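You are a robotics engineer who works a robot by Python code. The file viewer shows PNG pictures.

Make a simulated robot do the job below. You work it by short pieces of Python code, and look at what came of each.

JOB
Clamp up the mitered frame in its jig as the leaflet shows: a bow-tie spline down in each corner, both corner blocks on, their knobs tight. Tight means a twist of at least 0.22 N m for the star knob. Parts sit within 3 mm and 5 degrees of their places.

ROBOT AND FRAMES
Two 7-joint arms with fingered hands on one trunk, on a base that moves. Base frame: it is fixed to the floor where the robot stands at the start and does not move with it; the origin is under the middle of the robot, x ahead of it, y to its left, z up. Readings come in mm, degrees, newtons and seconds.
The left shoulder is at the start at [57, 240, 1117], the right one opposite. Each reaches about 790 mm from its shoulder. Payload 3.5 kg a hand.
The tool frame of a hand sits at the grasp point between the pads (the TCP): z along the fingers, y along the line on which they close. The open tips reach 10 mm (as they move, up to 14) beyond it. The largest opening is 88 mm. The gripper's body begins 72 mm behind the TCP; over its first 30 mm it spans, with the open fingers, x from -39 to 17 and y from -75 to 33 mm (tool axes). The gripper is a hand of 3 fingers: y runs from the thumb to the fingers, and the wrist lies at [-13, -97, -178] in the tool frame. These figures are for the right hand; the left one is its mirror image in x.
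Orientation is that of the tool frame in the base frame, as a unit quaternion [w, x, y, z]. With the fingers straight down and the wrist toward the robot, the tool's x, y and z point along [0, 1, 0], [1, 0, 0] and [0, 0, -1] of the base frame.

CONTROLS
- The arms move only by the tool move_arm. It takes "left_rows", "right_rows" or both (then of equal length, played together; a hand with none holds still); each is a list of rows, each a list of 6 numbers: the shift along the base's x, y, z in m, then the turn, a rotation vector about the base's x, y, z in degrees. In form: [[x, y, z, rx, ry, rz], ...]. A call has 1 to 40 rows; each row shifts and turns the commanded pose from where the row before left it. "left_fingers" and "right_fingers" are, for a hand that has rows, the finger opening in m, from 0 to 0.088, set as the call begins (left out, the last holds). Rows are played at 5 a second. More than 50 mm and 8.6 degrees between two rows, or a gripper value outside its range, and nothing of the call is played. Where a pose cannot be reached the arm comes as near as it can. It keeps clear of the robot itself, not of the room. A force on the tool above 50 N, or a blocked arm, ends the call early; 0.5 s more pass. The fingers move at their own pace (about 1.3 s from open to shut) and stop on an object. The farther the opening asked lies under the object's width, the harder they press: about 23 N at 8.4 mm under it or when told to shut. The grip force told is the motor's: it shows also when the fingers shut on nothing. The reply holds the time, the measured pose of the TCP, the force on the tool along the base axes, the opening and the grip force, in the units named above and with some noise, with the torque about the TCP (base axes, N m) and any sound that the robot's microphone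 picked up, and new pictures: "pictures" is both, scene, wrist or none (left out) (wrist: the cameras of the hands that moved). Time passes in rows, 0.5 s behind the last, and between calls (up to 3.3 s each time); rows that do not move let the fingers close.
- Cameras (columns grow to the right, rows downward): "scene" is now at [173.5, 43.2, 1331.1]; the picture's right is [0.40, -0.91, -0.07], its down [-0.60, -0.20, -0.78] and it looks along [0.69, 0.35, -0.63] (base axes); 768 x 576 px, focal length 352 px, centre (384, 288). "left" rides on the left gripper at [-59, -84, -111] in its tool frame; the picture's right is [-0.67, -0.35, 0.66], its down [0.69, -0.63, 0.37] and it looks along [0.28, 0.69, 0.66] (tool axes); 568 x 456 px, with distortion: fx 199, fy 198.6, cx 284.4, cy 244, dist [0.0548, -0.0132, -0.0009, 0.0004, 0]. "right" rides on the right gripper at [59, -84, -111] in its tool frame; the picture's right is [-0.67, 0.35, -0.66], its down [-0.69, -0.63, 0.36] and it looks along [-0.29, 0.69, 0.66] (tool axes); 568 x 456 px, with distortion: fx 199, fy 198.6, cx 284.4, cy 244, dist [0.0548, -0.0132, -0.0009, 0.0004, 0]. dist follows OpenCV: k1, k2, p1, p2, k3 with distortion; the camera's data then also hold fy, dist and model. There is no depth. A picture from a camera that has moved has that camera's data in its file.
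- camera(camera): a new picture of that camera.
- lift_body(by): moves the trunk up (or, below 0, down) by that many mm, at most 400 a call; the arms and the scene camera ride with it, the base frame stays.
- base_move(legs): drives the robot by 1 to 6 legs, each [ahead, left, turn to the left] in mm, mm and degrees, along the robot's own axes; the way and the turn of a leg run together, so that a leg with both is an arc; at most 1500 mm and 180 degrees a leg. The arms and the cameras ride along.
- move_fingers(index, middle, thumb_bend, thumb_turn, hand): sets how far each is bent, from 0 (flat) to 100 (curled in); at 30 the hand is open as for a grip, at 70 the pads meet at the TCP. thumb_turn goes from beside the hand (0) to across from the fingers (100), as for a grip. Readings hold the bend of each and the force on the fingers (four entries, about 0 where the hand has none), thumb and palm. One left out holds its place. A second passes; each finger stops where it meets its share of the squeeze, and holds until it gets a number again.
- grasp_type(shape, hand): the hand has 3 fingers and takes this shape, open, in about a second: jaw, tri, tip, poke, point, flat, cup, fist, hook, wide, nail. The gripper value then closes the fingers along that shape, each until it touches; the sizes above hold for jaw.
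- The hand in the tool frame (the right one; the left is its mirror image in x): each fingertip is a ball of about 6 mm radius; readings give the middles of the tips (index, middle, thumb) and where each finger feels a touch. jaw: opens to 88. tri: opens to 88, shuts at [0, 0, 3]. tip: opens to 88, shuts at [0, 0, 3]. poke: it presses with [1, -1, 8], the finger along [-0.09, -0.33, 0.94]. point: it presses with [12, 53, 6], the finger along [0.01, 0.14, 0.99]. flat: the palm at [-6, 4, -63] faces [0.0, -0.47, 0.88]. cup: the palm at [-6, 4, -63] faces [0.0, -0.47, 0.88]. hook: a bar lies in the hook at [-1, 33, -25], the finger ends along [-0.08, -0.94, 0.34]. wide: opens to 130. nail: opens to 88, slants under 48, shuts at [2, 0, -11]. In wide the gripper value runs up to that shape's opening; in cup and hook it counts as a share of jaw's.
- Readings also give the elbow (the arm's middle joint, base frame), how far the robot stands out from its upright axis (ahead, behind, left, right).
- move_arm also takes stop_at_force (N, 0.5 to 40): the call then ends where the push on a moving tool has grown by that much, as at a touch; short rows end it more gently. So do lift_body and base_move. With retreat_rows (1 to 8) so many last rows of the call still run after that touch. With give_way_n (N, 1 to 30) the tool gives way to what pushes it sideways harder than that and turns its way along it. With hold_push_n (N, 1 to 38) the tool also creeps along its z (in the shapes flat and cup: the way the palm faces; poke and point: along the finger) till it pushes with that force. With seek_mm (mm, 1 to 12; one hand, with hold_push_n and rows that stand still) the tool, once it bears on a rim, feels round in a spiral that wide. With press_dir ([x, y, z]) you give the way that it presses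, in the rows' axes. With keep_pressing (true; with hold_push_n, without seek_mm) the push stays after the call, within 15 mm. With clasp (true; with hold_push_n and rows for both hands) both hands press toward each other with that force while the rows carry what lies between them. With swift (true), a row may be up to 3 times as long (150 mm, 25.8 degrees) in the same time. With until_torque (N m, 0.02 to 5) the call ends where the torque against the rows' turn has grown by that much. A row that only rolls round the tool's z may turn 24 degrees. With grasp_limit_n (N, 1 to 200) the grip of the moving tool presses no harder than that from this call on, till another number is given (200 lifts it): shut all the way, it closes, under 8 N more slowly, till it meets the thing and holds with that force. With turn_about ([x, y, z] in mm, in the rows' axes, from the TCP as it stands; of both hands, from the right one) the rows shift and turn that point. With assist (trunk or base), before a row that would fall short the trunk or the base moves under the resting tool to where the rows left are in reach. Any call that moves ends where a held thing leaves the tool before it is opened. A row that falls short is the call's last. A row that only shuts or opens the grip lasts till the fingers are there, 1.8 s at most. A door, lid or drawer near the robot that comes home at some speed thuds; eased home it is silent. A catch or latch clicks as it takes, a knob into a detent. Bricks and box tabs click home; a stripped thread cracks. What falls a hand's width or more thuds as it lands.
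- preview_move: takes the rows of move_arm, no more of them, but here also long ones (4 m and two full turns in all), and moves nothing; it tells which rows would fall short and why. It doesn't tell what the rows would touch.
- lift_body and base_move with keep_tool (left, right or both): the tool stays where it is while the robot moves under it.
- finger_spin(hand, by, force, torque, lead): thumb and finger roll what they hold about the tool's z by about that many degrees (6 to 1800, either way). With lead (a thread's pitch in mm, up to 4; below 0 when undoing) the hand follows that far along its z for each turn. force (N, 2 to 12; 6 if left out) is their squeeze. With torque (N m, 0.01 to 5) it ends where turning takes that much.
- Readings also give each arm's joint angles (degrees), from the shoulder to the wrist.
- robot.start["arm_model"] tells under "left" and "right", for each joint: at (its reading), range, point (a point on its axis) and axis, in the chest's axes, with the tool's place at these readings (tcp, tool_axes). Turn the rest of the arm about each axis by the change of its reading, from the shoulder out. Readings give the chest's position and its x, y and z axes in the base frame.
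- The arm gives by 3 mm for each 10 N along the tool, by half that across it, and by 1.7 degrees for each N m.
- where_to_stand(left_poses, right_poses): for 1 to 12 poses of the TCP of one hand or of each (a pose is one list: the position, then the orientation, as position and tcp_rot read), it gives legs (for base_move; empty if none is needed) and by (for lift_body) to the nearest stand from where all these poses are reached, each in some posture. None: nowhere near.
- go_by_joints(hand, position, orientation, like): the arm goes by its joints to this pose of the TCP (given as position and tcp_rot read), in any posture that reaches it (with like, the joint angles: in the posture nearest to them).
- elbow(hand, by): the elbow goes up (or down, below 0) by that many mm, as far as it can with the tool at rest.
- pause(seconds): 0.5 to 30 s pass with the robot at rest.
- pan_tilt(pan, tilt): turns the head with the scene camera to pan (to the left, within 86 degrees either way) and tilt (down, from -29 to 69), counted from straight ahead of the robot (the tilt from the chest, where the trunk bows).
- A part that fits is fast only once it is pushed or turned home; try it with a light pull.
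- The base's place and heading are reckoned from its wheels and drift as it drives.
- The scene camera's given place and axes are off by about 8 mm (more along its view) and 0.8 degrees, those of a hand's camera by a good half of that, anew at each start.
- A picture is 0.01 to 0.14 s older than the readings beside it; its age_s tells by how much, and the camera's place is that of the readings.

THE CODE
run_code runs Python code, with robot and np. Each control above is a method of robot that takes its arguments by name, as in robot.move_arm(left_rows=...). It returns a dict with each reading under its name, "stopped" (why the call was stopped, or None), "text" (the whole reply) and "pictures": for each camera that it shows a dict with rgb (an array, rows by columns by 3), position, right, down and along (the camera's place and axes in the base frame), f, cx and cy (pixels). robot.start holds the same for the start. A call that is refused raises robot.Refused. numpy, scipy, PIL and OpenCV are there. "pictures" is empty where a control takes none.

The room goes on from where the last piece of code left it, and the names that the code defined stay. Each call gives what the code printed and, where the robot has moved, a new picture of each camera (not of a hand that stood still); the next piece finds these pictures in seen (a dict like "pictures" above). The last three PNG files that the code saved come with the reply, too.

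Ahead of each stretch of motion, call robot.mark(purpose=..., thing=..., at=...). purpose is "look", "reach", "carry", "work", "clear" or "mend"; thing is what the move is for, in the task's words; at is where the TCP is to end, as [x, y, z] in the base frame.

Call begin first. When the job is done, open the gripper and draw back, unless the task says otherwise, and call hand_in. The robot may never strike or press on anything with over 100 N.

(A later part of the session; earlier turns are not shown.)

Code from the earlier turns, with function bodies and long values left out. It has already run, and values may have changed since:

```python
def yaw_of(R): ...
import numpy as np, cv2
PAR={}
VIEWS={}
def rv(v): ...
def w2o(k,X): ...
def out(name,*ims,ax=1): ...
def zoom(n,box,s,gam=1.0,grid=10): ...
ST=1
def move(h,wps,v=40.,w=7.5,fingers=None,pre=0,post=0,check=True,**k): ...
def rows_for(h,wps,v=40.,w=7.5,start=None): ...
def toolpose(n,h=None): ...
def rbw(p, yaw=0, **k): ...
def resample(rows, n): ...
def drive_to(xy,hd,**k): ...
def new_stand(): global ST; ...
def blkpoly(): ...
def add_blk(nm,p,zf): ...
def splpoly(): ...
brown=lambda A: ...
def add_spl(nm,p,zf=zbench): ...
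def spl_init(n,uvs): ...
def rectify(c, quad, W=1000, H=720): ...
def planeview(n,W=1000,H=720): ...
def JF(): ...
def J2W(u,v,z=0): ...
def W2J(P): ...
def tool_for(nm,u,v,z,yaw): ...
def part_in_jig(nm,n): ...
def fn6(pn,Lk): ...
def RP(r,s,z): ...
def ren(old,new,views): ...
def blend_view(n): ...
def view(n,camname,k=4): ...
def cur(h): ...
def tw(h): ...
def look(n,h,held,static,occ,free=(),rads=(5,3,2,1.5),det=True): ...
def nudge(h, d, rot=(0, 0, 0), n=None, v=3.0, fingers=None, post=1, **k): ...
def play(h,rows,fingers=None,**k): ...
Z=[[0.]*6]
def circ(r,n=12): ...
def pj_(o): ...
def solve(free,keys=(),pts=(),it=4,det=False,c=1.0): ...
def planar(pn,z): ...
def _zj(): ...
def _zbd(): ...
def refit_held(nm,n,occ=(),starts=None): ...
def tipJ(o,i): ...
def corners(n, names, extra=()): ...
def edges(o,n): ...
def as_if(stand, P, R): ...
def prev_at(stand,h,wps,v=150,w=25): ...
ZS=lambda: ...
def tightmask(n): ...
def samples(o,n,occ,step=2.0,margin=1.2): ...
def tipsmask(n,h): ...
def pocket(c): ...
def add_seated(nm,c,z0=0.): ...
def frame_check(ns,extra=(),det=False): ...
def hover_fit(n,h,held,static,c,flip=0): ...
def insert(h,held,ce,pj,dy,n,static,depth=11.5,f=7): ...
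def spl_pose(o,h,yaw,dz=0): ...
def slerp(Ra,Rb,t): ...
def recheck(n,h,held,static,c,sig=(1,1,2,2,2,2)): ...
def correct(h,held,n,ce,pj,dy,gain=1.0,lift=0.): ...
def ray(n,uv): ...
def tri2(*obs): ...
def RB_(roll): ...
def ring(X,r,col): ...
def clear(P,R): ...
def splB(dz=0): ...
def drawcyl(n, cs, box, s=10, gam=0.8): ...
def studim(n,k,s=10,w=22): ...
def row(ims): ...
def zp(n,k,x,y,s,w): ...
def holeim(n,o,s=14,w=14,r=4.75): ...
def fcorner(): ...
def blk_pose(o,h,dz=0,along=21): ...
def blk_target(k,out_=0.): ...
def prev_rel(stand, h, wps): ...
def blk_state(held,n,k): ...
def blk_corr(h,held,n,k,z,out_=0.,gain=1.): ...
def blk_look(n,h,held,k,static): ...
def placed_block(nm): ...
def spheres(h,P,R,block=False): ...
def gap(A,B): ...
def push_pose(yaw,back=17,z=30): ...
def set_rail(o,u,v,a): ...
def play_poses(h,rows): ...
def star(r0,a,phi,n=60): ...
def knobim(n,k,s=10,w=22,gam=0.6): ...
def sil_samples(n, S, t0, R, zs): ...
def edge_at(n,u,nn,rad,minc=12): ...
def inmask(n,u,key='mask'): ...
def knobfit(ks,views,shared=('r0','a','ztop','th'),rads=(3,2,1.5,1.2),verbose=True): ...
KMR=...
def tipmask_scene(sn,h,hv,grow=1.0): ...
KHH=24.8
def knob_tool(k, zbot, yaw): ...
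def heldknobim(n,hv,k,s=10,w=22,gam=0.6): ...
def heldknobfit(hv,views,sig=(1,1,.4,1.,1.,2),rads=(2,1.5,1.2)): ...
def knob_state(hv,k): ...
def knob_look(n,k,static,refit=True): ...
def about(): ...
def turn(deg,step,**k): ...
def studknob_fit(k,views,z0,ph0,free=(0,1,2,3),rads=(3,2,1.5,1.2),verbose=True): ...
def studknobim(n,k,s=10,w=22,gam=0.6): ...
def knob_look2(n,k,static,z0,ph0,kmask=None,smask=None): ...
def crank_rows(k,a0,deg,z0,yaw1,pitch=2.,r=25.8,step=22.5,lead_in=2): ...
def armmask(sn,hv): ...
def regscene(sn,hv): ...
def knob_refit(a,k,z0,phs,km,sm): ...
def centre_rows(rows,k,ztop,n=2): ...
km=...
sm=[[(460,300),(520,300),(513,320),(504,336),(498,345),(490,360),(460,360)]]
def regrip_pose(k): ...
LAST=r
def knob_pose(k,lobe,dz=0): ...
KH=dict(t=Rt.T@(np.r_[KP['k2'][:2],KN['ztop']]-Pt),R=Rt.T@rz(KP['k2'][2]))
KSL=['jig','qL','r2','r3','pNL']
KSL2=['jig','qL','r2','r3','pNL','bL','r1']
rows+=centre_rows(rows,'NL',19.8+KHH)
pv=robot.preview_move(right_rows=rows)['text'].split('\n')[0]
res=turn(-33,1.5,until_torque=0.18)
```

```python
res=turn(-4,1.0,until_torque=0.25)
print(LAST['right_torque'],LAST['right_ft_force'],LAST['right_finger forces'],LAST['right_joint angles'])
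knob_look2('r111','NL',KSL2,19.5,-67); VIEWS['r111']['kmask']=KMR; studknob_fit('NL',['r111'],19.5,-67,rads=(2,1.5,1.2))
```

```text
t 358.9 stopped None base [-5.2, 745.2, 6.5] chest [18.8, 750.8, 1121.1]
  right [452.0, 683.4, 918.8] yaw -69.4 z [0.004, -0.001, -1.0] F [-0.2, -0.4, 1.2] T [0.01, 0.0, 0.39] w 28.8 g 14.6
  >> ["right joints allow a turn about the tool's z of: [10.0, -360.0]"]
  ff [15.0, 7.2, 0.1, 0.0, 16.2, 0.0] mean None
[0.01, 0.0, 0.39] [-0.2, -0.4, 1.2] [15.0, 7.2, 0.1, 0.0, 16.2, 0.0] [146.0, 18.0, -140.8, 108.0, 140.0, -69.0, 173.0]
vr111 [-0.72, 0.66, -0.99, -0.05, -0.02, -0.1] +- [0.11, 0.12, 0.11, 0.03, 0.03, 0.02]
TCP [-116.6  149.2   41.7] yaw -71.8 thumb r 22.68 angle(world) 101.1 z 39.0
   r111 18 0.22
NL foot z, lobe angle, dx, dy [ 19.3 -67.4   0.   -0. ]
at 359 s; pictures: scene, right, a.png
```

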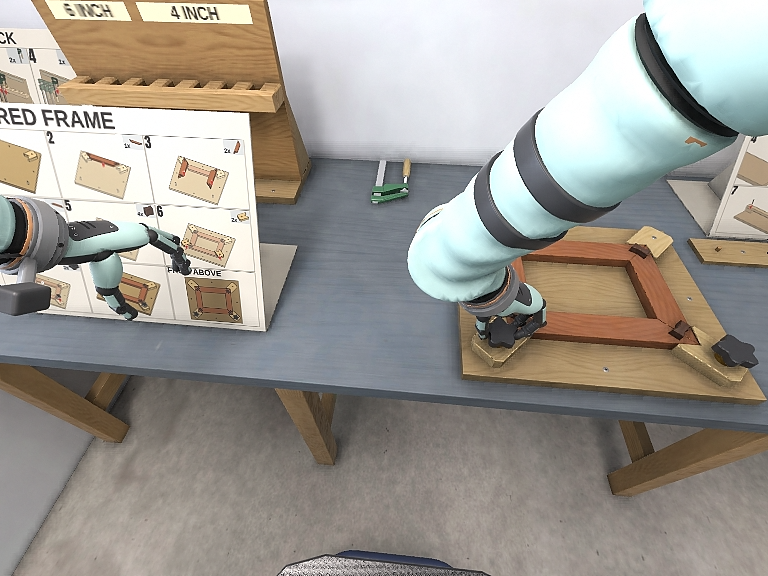

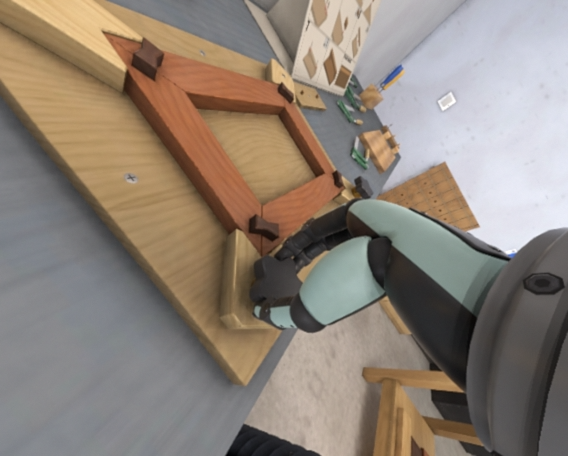

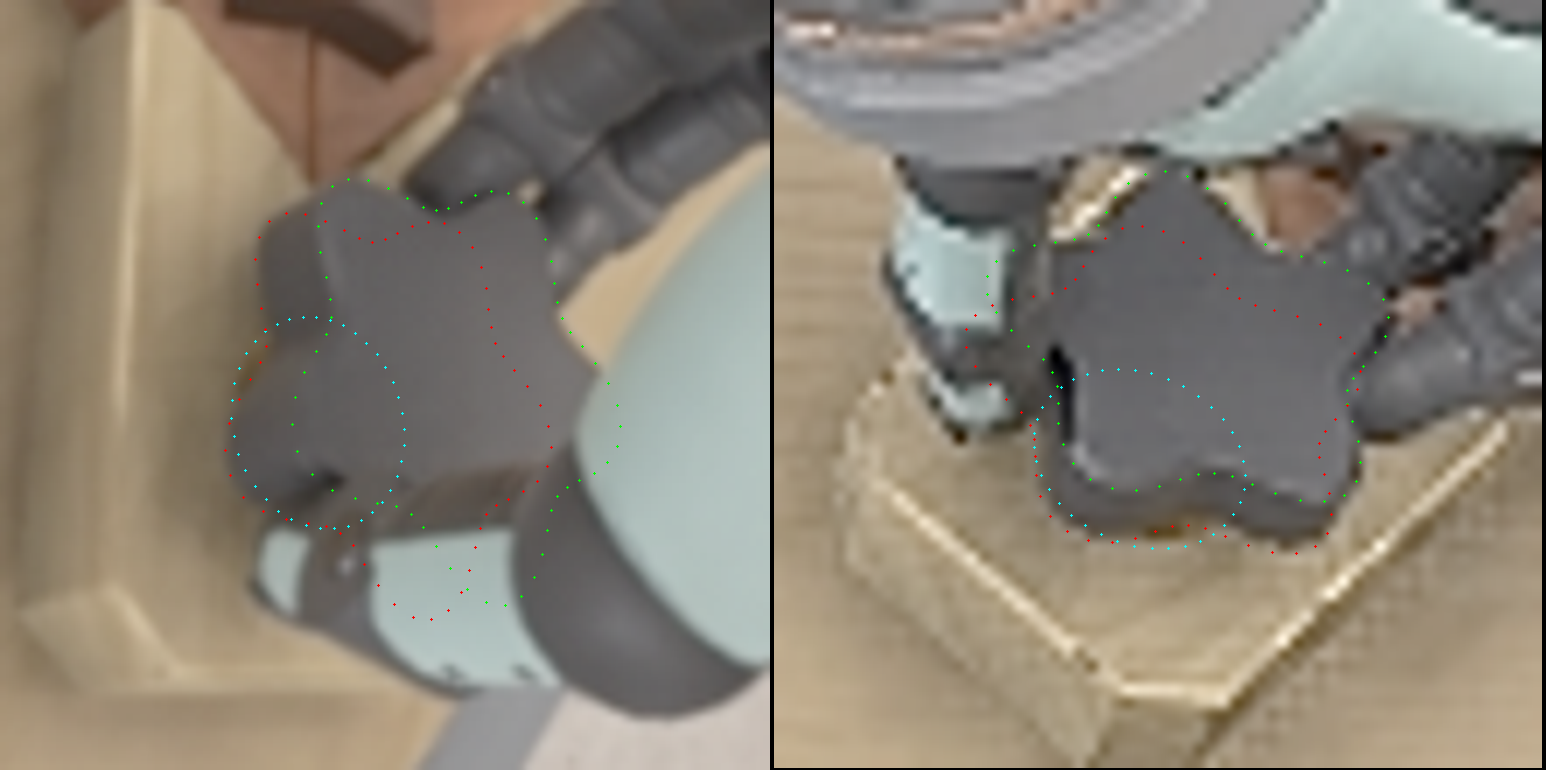

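```python
p0,R0=tw('right'); PE,RE=rbw([360,-270,1020],35)
wps=[(p0+[0,0,25],R0),(p0+[-5,-10,70],slerp(R0,RE,0.2)),(PE,RE)]
robot.mark(purpose="clear",thing="star knob",at=list(w2o(ST,PE)))
res=move('right',wps,v=34,w=8,fingers=62,pre=2)
view('s112','scene'); view('r112','right'); view('l112','left')
out('a.png',zoom('s112',[440,195,768,415],4,gam=0.9))
```

```text
NOT MOVED: right hand would fall short: row 12, 13, 14, 15, 16, 17 (row 12: joint 3, 4 at its end (1 is at the shoulder); short by 6.0 mm and 3.0 degrees; another posture of the arm reaches the last pose; with assist the robot looks for a place from which the rows are in reach)
right fingertips at the last pose, as now bent (base frame): [[395.0, 533.0, 1017.0], [404.0, 522.0, 1017.0], [366.0, 501.0, 1017.0]]
at 359 s; pictures: scene, a.png
```

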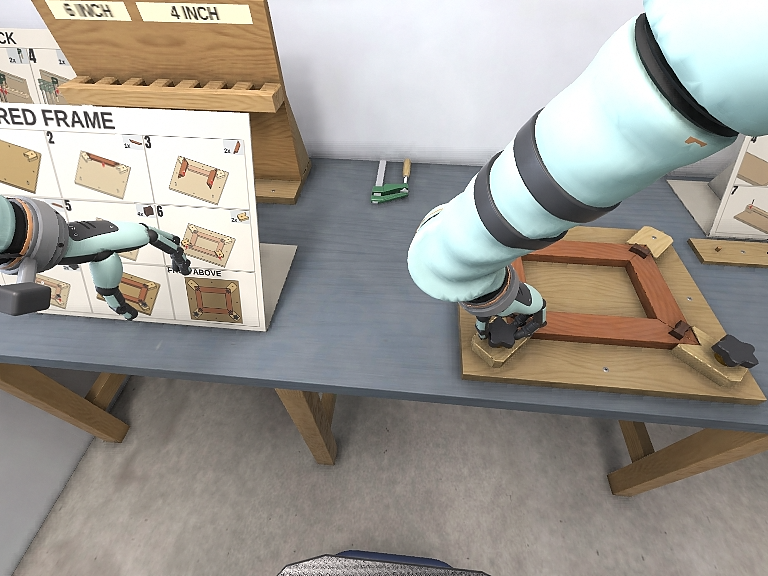

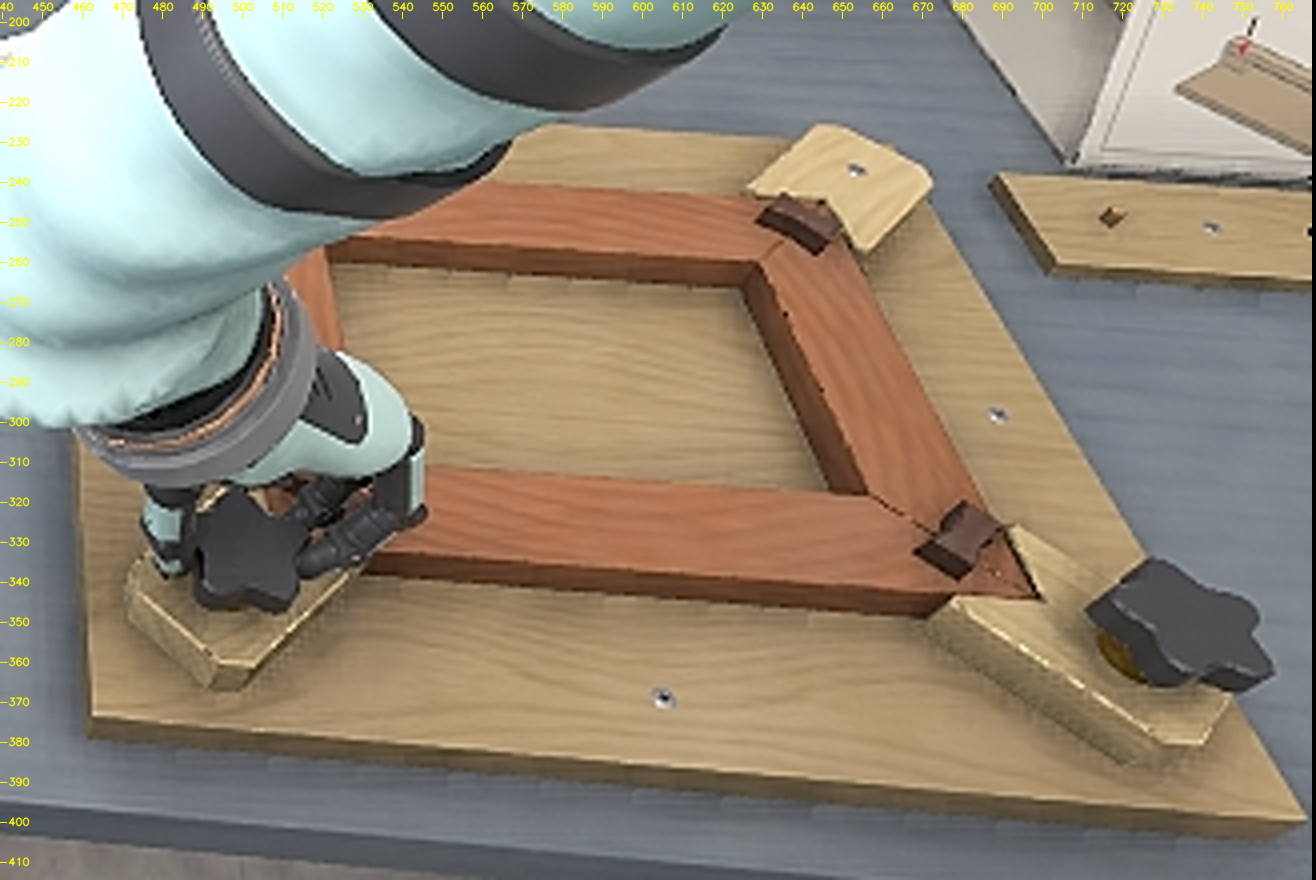

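```python
import inspect
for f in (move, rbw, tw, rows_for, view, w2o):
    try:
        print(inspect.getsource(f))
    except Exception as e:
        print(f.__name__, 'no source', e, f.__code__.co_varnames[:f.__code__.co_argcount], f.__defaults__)
print(tw('right'))
```

```text
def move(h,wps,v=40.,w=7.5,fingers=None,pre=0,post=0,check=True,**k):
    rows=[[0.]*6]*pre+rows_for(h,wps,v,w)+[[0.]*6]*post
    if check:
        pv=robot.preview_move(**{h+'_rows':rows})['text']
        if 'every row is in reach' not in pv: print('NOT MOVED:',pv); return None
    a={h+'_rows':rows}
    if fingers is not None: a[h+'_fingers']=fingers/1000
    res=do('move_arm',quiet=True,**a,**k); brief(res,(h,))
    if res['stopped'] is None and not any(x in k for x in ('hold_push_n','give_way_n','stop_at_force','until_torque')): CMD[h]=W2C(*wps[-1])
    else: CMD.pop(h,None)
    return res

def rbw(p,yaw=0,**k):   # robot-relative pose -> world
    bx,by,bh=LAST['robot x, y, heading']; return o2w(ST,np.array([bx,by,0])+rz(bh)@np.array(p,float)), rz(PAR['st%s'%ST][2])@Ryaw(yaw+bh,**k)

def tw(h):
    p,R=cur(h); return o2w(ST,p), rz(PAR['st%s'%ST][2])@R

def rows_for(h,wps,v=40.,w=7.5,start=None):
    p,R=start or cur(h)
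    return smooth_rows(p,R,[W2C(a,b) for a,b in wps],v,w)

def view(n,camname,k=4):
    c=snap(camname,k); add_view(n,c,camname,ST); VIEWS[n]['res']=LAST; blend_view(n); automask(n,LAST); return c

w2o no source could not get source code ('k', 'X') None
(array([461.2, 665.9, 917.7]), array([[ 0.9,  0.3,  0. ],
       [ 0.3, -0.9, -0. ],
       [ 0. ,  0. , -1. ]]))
at 359 s; pictures: none, as the robot has not moved
```

```python
p0,R0=tw('right')
for e,yaw in [([430,-250,1010],35),([430,-250,1010],0),([430,-250,1010],-30),([440,-200,1010],-30),([440,-200,1010],0),([430,-300,1010],20),([430,-380,1020],40),([430,-310,1010],0)]:
    PE,RE=rbw(e,yaw)
    wps=[(p0+[0,0,25],R0),(p0+[-3,-10,70],slerp(R0,RE,0.2)),(PE,RE)]
    rows=[[0.]*6]*2+rows_for('right',wps,34,8)
    print(e,yaw,PE.round(),len(rows),robot.preview_move(right_rows=rows)['text'][:400])
print(LAST['text'] if 'text' in LAST else LAST)
```

```text
[430, -250, 1010] 35 [ 454.  528. 1010.] 18 every row is in reach
right fingertips at the last pose, as now bent (base frame): [[462.0, 560.0, 1008.0], [471.0, 550.0, 1008.0], [433.0, 528.0, 1008.0]]
[430, -250, 1010] 0 [ 454.  528. 1010.] 14 every row is in reach
right fingertips at the last pose, as now bent (base frame): [[470.0, 551.0, 1007.0], [471.0, 537.0, 1007.0], [427.0, 542.0, 1007.0]]
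[430, -250, 1010] -30 [ 454.  528. 1010.] 10 every row is in reach
right fingertips at the last pose, as now bent (base frame): [[470.0, 541.0, 1007.0], [465.0, 528.0, 1007.0], [429.0, 554.0, 1007.0]]
[440, -200, 1010] -30 [ 461.  579. 1010.] 10 every row is in reach
right fingertips at the last pose, as now bent (base frame): [[475.0, 591.0, 1007.0], [469.0, 579.0, 1007.0], [433.0, 604.0, 1007.0]]
[440, -200, 1010] 0 [ 461.  579. 1010.] 14 every row is in reach
right fingertips at the last pose, as now bent (base frame): [[474.0, 602.0, 1007.0], [475.0, 588.0, 1007.0], [431.0, 592.0, 1007.0]]
[430, -300, 1010] 20 [ 458.  478. 1010.] 16 every row is in reach
right fingertips at the last pose, as now bent (base frame): [[472.0, 507.0, 1007.0], [478.0, 494.0, 1007.0], [435.0, 484.0, 1007.0]]
[430, -380, 1020] 40 [ 463.  399. 1020.] 19 every row is in reach
right fingertips at the last pose, as now bent (base frame): [[475.0, 432.0, 1018.0], [485.0, 422.0, 1018.0], [449.0, 397.0, 1018.0]]
[430, -310, 1010] 0 [ 458.  468. 1010.] 14 every row is in reach
right fingertips at the last pose, as now bent (base frame): [[476.0, 491.0, 1007.0], [478.0, 477.0, 1007.0], [434.0, 482.0, 1007.0]]
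time: 358.9
left_position: [372.4, 1100.2, 1000.9]
left_tcp_rot: [0.001, 0.787, 0.617, -0.002]
left_ft_force: [-0.6, 0.0, 0.0]
left_torque: [-0.01, -0.01, -0.02]
left_width: 62.0
left_grasp_force: 0.0
left_shape: jaw
left_bend: [41.0, 41.0, 43.0, 99.0]
left_finger forces: [0.1, 0.1, 0.0, 0.0, 0.0, 0.1]
left_fingertips: [[-5.1, 37.0, 3.7], [8.9, 37.6, 3.4], [0.2, -37.7, 1.8]]
left_joint angles: [124.7, 112.7, -113.7, 135.1, 98.9, -55.5, 44.7]
left_elbow: [33.0, 1278.9, 1219.7]
right_position: [452.0, 683.4, 918.8]
right_tcp_rot: [0.001, 0.984, 0.179, 0.002]
right_ft_force: [-0.2, -0.4, 1.2]
right_torque: [0.01, 0.0, 0.39]
right_width: 28.8
right_grasp_force: 14.6
right_shape: jaw
right_bend: [58.0, 58.0, 59.0, 100.0]
right_finger forces: [15.0, 7.2, 0.1, 0.0, 16.2, 0.0]
right_fingertips: [[4.9, 19.1, 3.1], [-9.8, 19.4, 3.4], [-0.4, -23.9, 2.7]]
right_touch: [[3.6, 18.0, 2.1], [-6.9, 17.5, 3.1], [-0.1, -19.7, 2.8]]
right_joint angles: [146.0, 18.0, -140.8, 108.0, 140.0, -69.0, 173.0]
right_elbow: [309.8, 633.1, 1332.6]
right joints allow a turn about the tool's z of: [10.0, -360.0]
trunk travel left (down, up): [-199.0, 256.0]
robot x, y, heading: [-5.2, 745.2, 6.5]
stands out: [499.0, 251.0, 599.0, 300.0]
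chest position: [18.8, 750.8, 1121.1]
chest axes: [[0.9784, 0.112, -0.174], [-0.114, 0.9935, -0.0016], [0.1727, 0.0214, 0.9847]]
head pan, tilt: [4.1, 40.0]
at 359 s; pictures: scene
```

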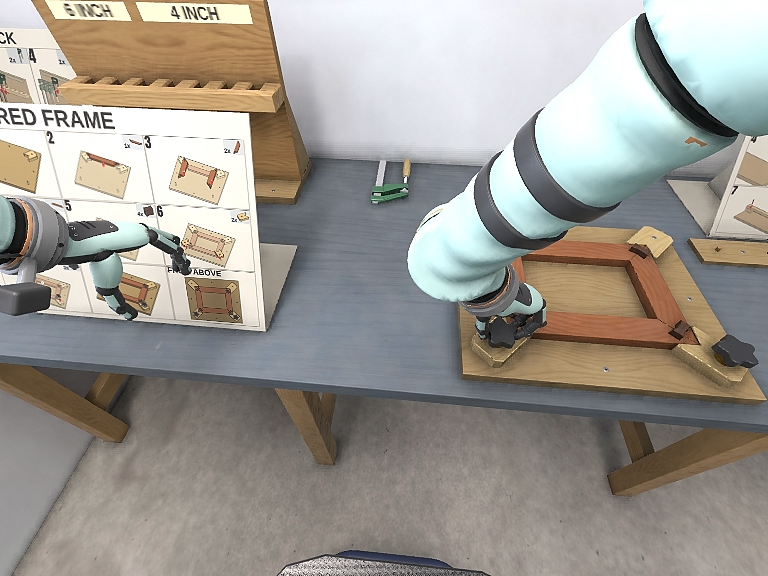

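```python
p0,R0=tw('right')
ok=None
for e,yaw in [([360,-470,1010],20),([380,-450,1010],20),([400,-450,1010],30),([430,-380,1020],40)]:
    PE,RE=rbw(e,yaw)
    wps=[(p0+[0,0,28],R0),(p0+[-3,-15,75],slerp(R0,RE,0.15)),(PE,RE)]
    rows=[[0.]*6]*2+rows_for('right',wps,36,8)
    t=robot.preview_move(right_rows=rows)['text']
    print(e,yaw,PE.round(),len(rows),t[:200])
    if 'every row is in reach' in t:
        ok=(PE,RE,wps); break
if ok:
    PE,RE,wps=ok
    robot.mark(purpose="clear",thing="left star knob",at=[float(x) for x in w2o(ST,PE)])
    res=move('right',wps,v=36,w=8,fingers=62,pre=2)
```

```text
[360, -470, 1010] 20 [ 400.  304. 1010.] 16 every row is in reach
right fingertips at the last pose, as now bent (base frame): [[421.0, 330.0, 1007.0], [427.0, 317.0, 1007.0], [385.0, 306.0, 1008.0]]
t 364.1 stopped None base [-5.2, 745.2, 6.5] chest [15.4, 747.6, 1122.3]
  right [405.2, 316.6, 1011.2] yaw 25.9 z [0.004, -0.0, -1.0] F [0.5, -0.2, 0.7] T [-0.04, 0.01, 0.01] w 63.8 g 0.0
  >> ["right joints allow a turn about the tool's z of: [100.0, -60.0]"]
at 364 s; pictures: scene, right
```

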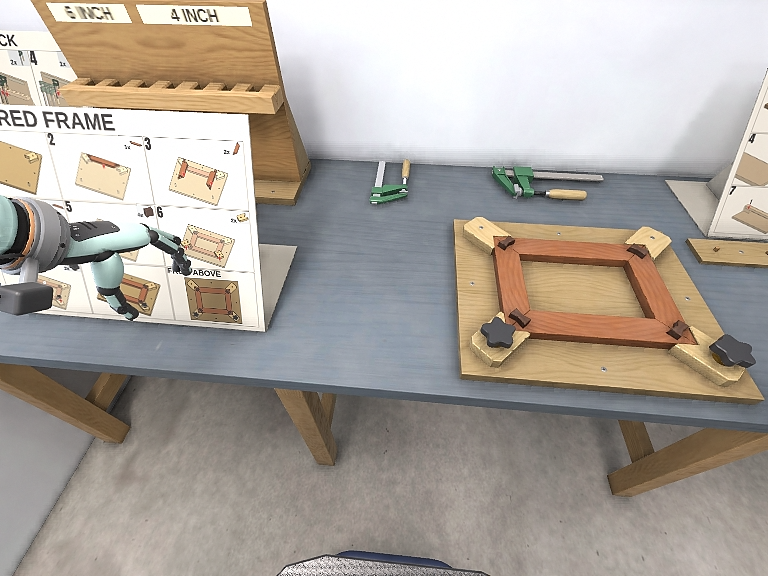

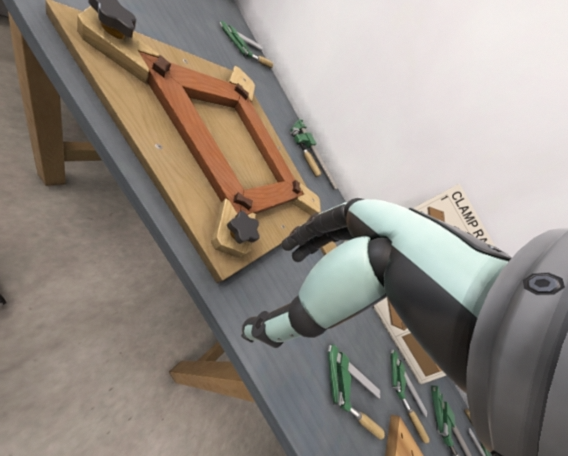

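```python
view('s113','scene'); view('r113','right')
try:
    regscene('s113','r113')
except Exception as e:
    print('reg',e)
try:
    frame_check(['s113','r113'],extra=['qL','qR'])
except Exception as e:
    print('fc',e)
from PIL import Image
im=Image.fromarray(seen['scene']['rgb']).crop((440,200,768,410)).resize((328*4,210*4),Image.LANCZOS); im.save('final_scene.png')
im=Image.fromarray(seen['right']['rgb']).crop((40,0,340,290)).resize((300*4,290*4),Image.LANCZOS); im.save('final_right.png')
```

```text
vs113 [-0.26, 0.25, 0.02, 0.01, -0.03, -0.06] +- [0.23, 0.26, 0.24, 0.02, 0.02, 0.02]
[[80.21, 0.65, 0.01], [0.43, 110.69, 89.92], [-79.7, 1.84, -179.92], [1.12, -109.49, -90.44]]
FL {'shear': -0.07, 'gap': -0.23, 'ang': -0.09, 'c': [80.25, 110.58, 18.21]}
NL {'shear': -0.99, 'gap': -0.55, 'ang': 0.16, 'c': [-79.65, 111.29, 18.21]}
NR {'shear': 0.01, 'gap': 0.95, 'ang': -0.53, 'c': [-79.14, -108.48, 18.21]}
FR {'shear': 1.11, 'gap': -0.13, 'ang': 0.45, 'c': [80.6, -109.7, 18.21]}
qL [-100.54, 131.6, 136.45, -0.64] +- [0.15, 0.2, 0.25, 0.19]
qR [-101.05, -129.39, -135.46, -0.28] +- [0.19, 0.2, 0.25, 0.24]
at 364 s; pictures: final_scene.png, final_right.png
```

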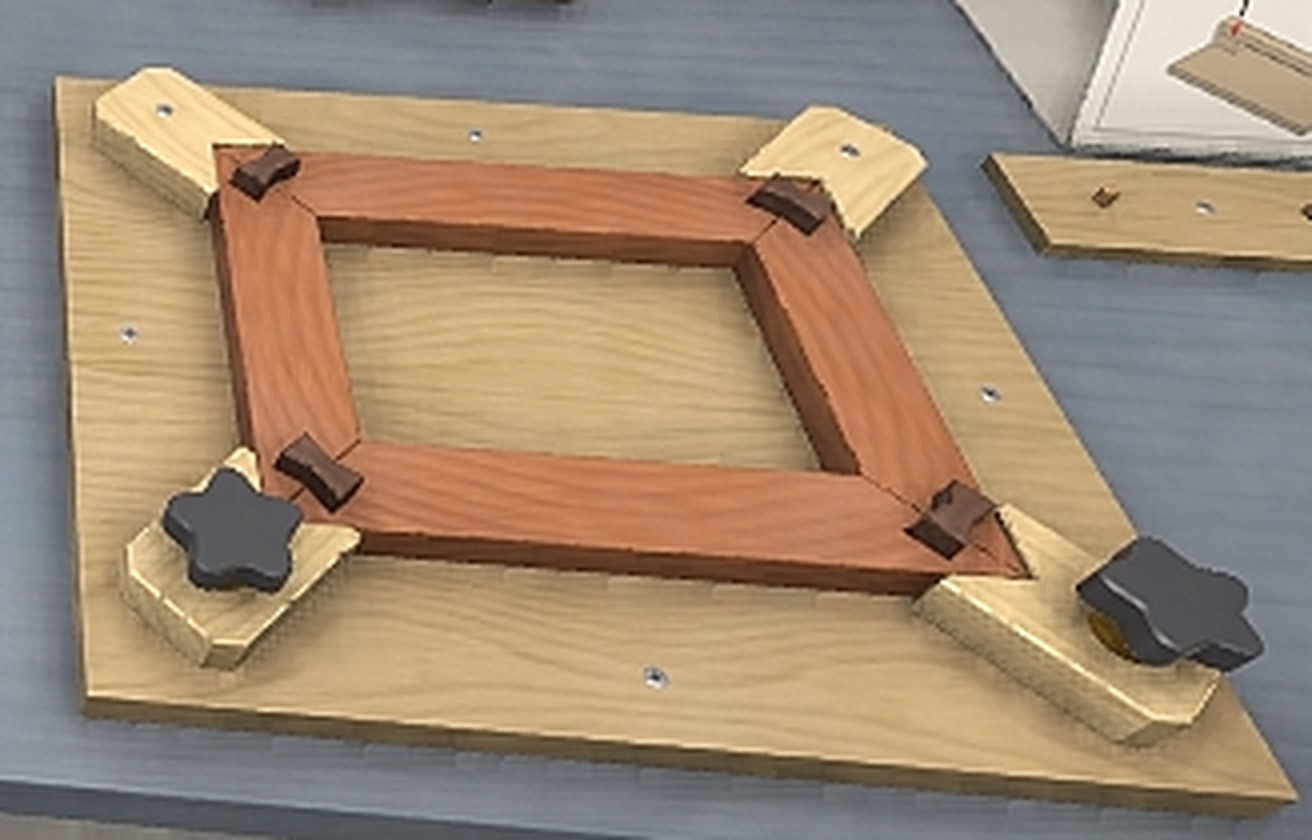

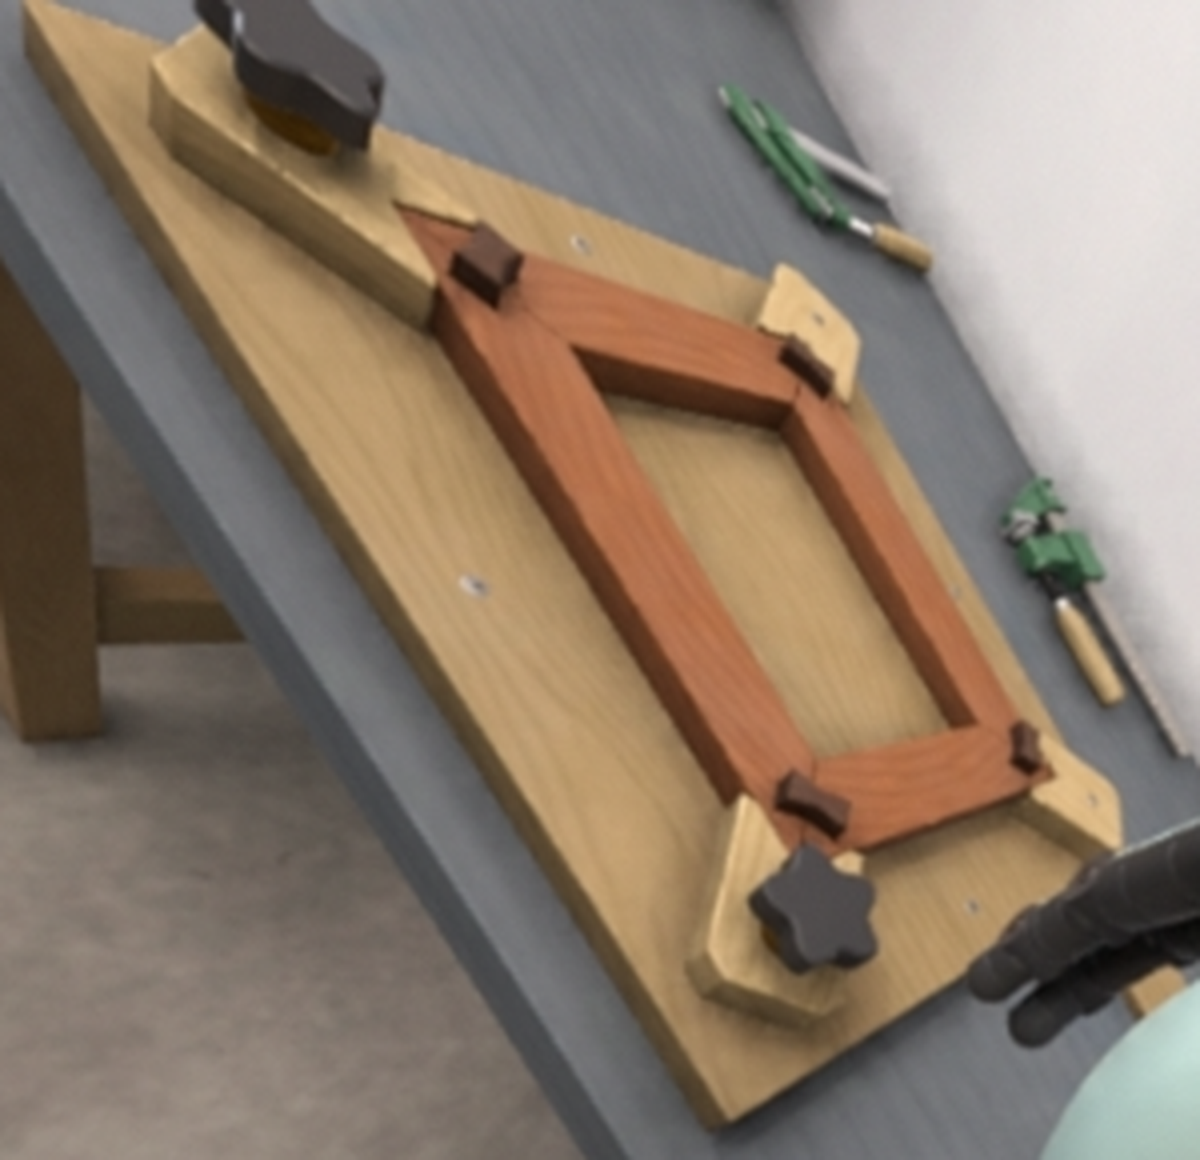

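```python
try:
    frame_check(['s113','r113'],extra=['qL','qR','pFR','pNR','pNL','pFL'])
except Exception as e:
    print('fc',e)
print([ (k,np.round(PAR[k],2)) for k in ['pFR','pNR','pNL','pFL']])
# earlier leaflet views
import glob
print(sorted(glob.glob('*.png'))[:200])
im=Image.fromarray(seen['scene']['rgb']).crop((0,100,280,340)).resize((280*5,240*5),Image.LANCZOS); im.save('final_leaf.png')
```

```text
[[80.22, 0.67, 0.03], [0.33, 110.69, 89.91], [-79.7, 1.79, -179.92], [1.34, -109.48, -90.43]]
FL {'shear': -0.01, 'gap': -0.21, 'ang': -0.12, 'c': [80.18, 110.59, 18.21]}
NL {'shear': -0.87, 'gap': -0.57, 'ang': 0.17, 'c': [-79.69, 111.27, 18.21]}
NR {'shear': 0.2, 'gap': 1.09, 'ang': -0.51, 'c': [-79.04, -108.51, 18.21]}
FR {'shear': 1.23, 'gap': -0.24, 'ang': 0.47, 'c': [80.75, -109.68, 18.21]}
qL [-100.53, 131.6, 136.45, -0.64] +- [0.15, 0.19, 0.25, 0.19]
qR [-101.03, -129.39, -135.46, -0.3] +- [0.19, 0.2, 0.25, 0.24]
pFR [80.11, -110.01, 45.06, 0.08] +- [0.74, 0.49, 1.96, 0.63]
pNR [-79.58, -108.7, -45.71, 0.41] +- [0.32, 0.28, 0.97, 0.37]
pNL [-79.8, 111.19, 44.77, 0.22] +- [0.3, 0.28, 0.91, 0.3]
pFL [80.24, 110.03, -45.67, 0.33] +- [0.52, 0.34, 1.71, 0.47]
[('pFR', array([  80.1, -110. ,   45.1,    0.1])), ('pNR', array([ -79.6, -108.7,  -45.7,    0.4])), ('pNL', array([-79.8, 111.2,  44.8,   0.2])), ('pFL', array([ 80.2, 110. , -45.7,   0.3]))]
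['a.png', 'b.png', 'c.png', 'final_right.png', 'final_scene.png']
at 364 s; pictures: final_leaf.png
```

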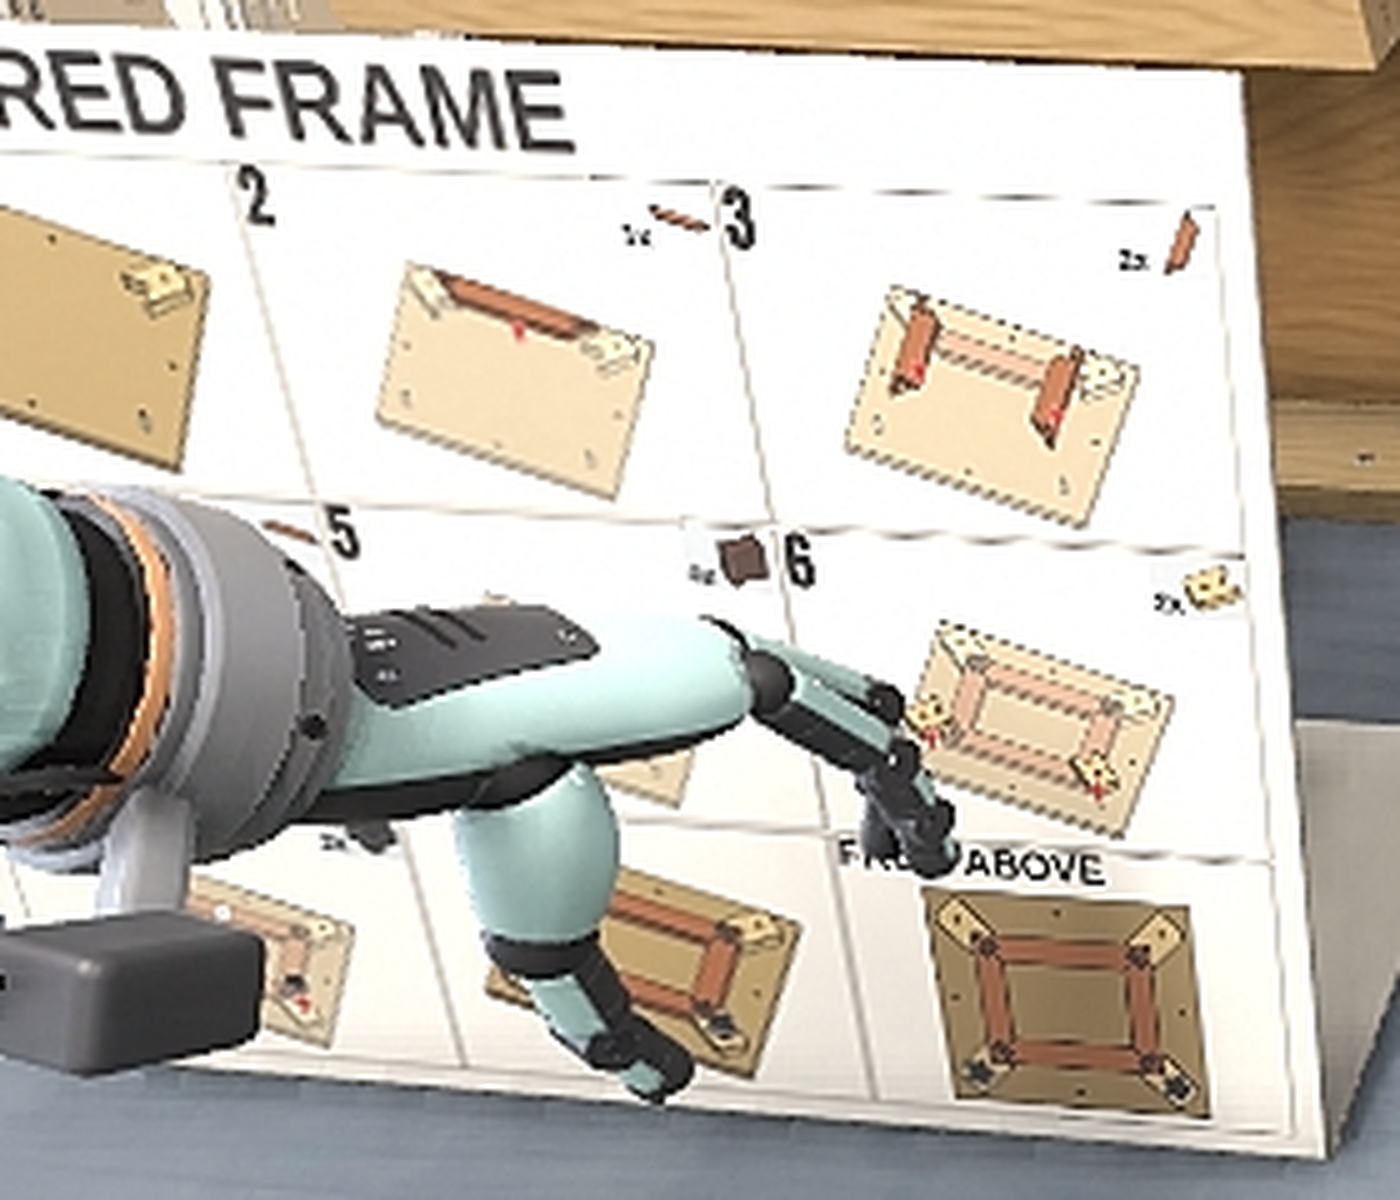

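Request:
hand_in()

```text
Handed in.
```

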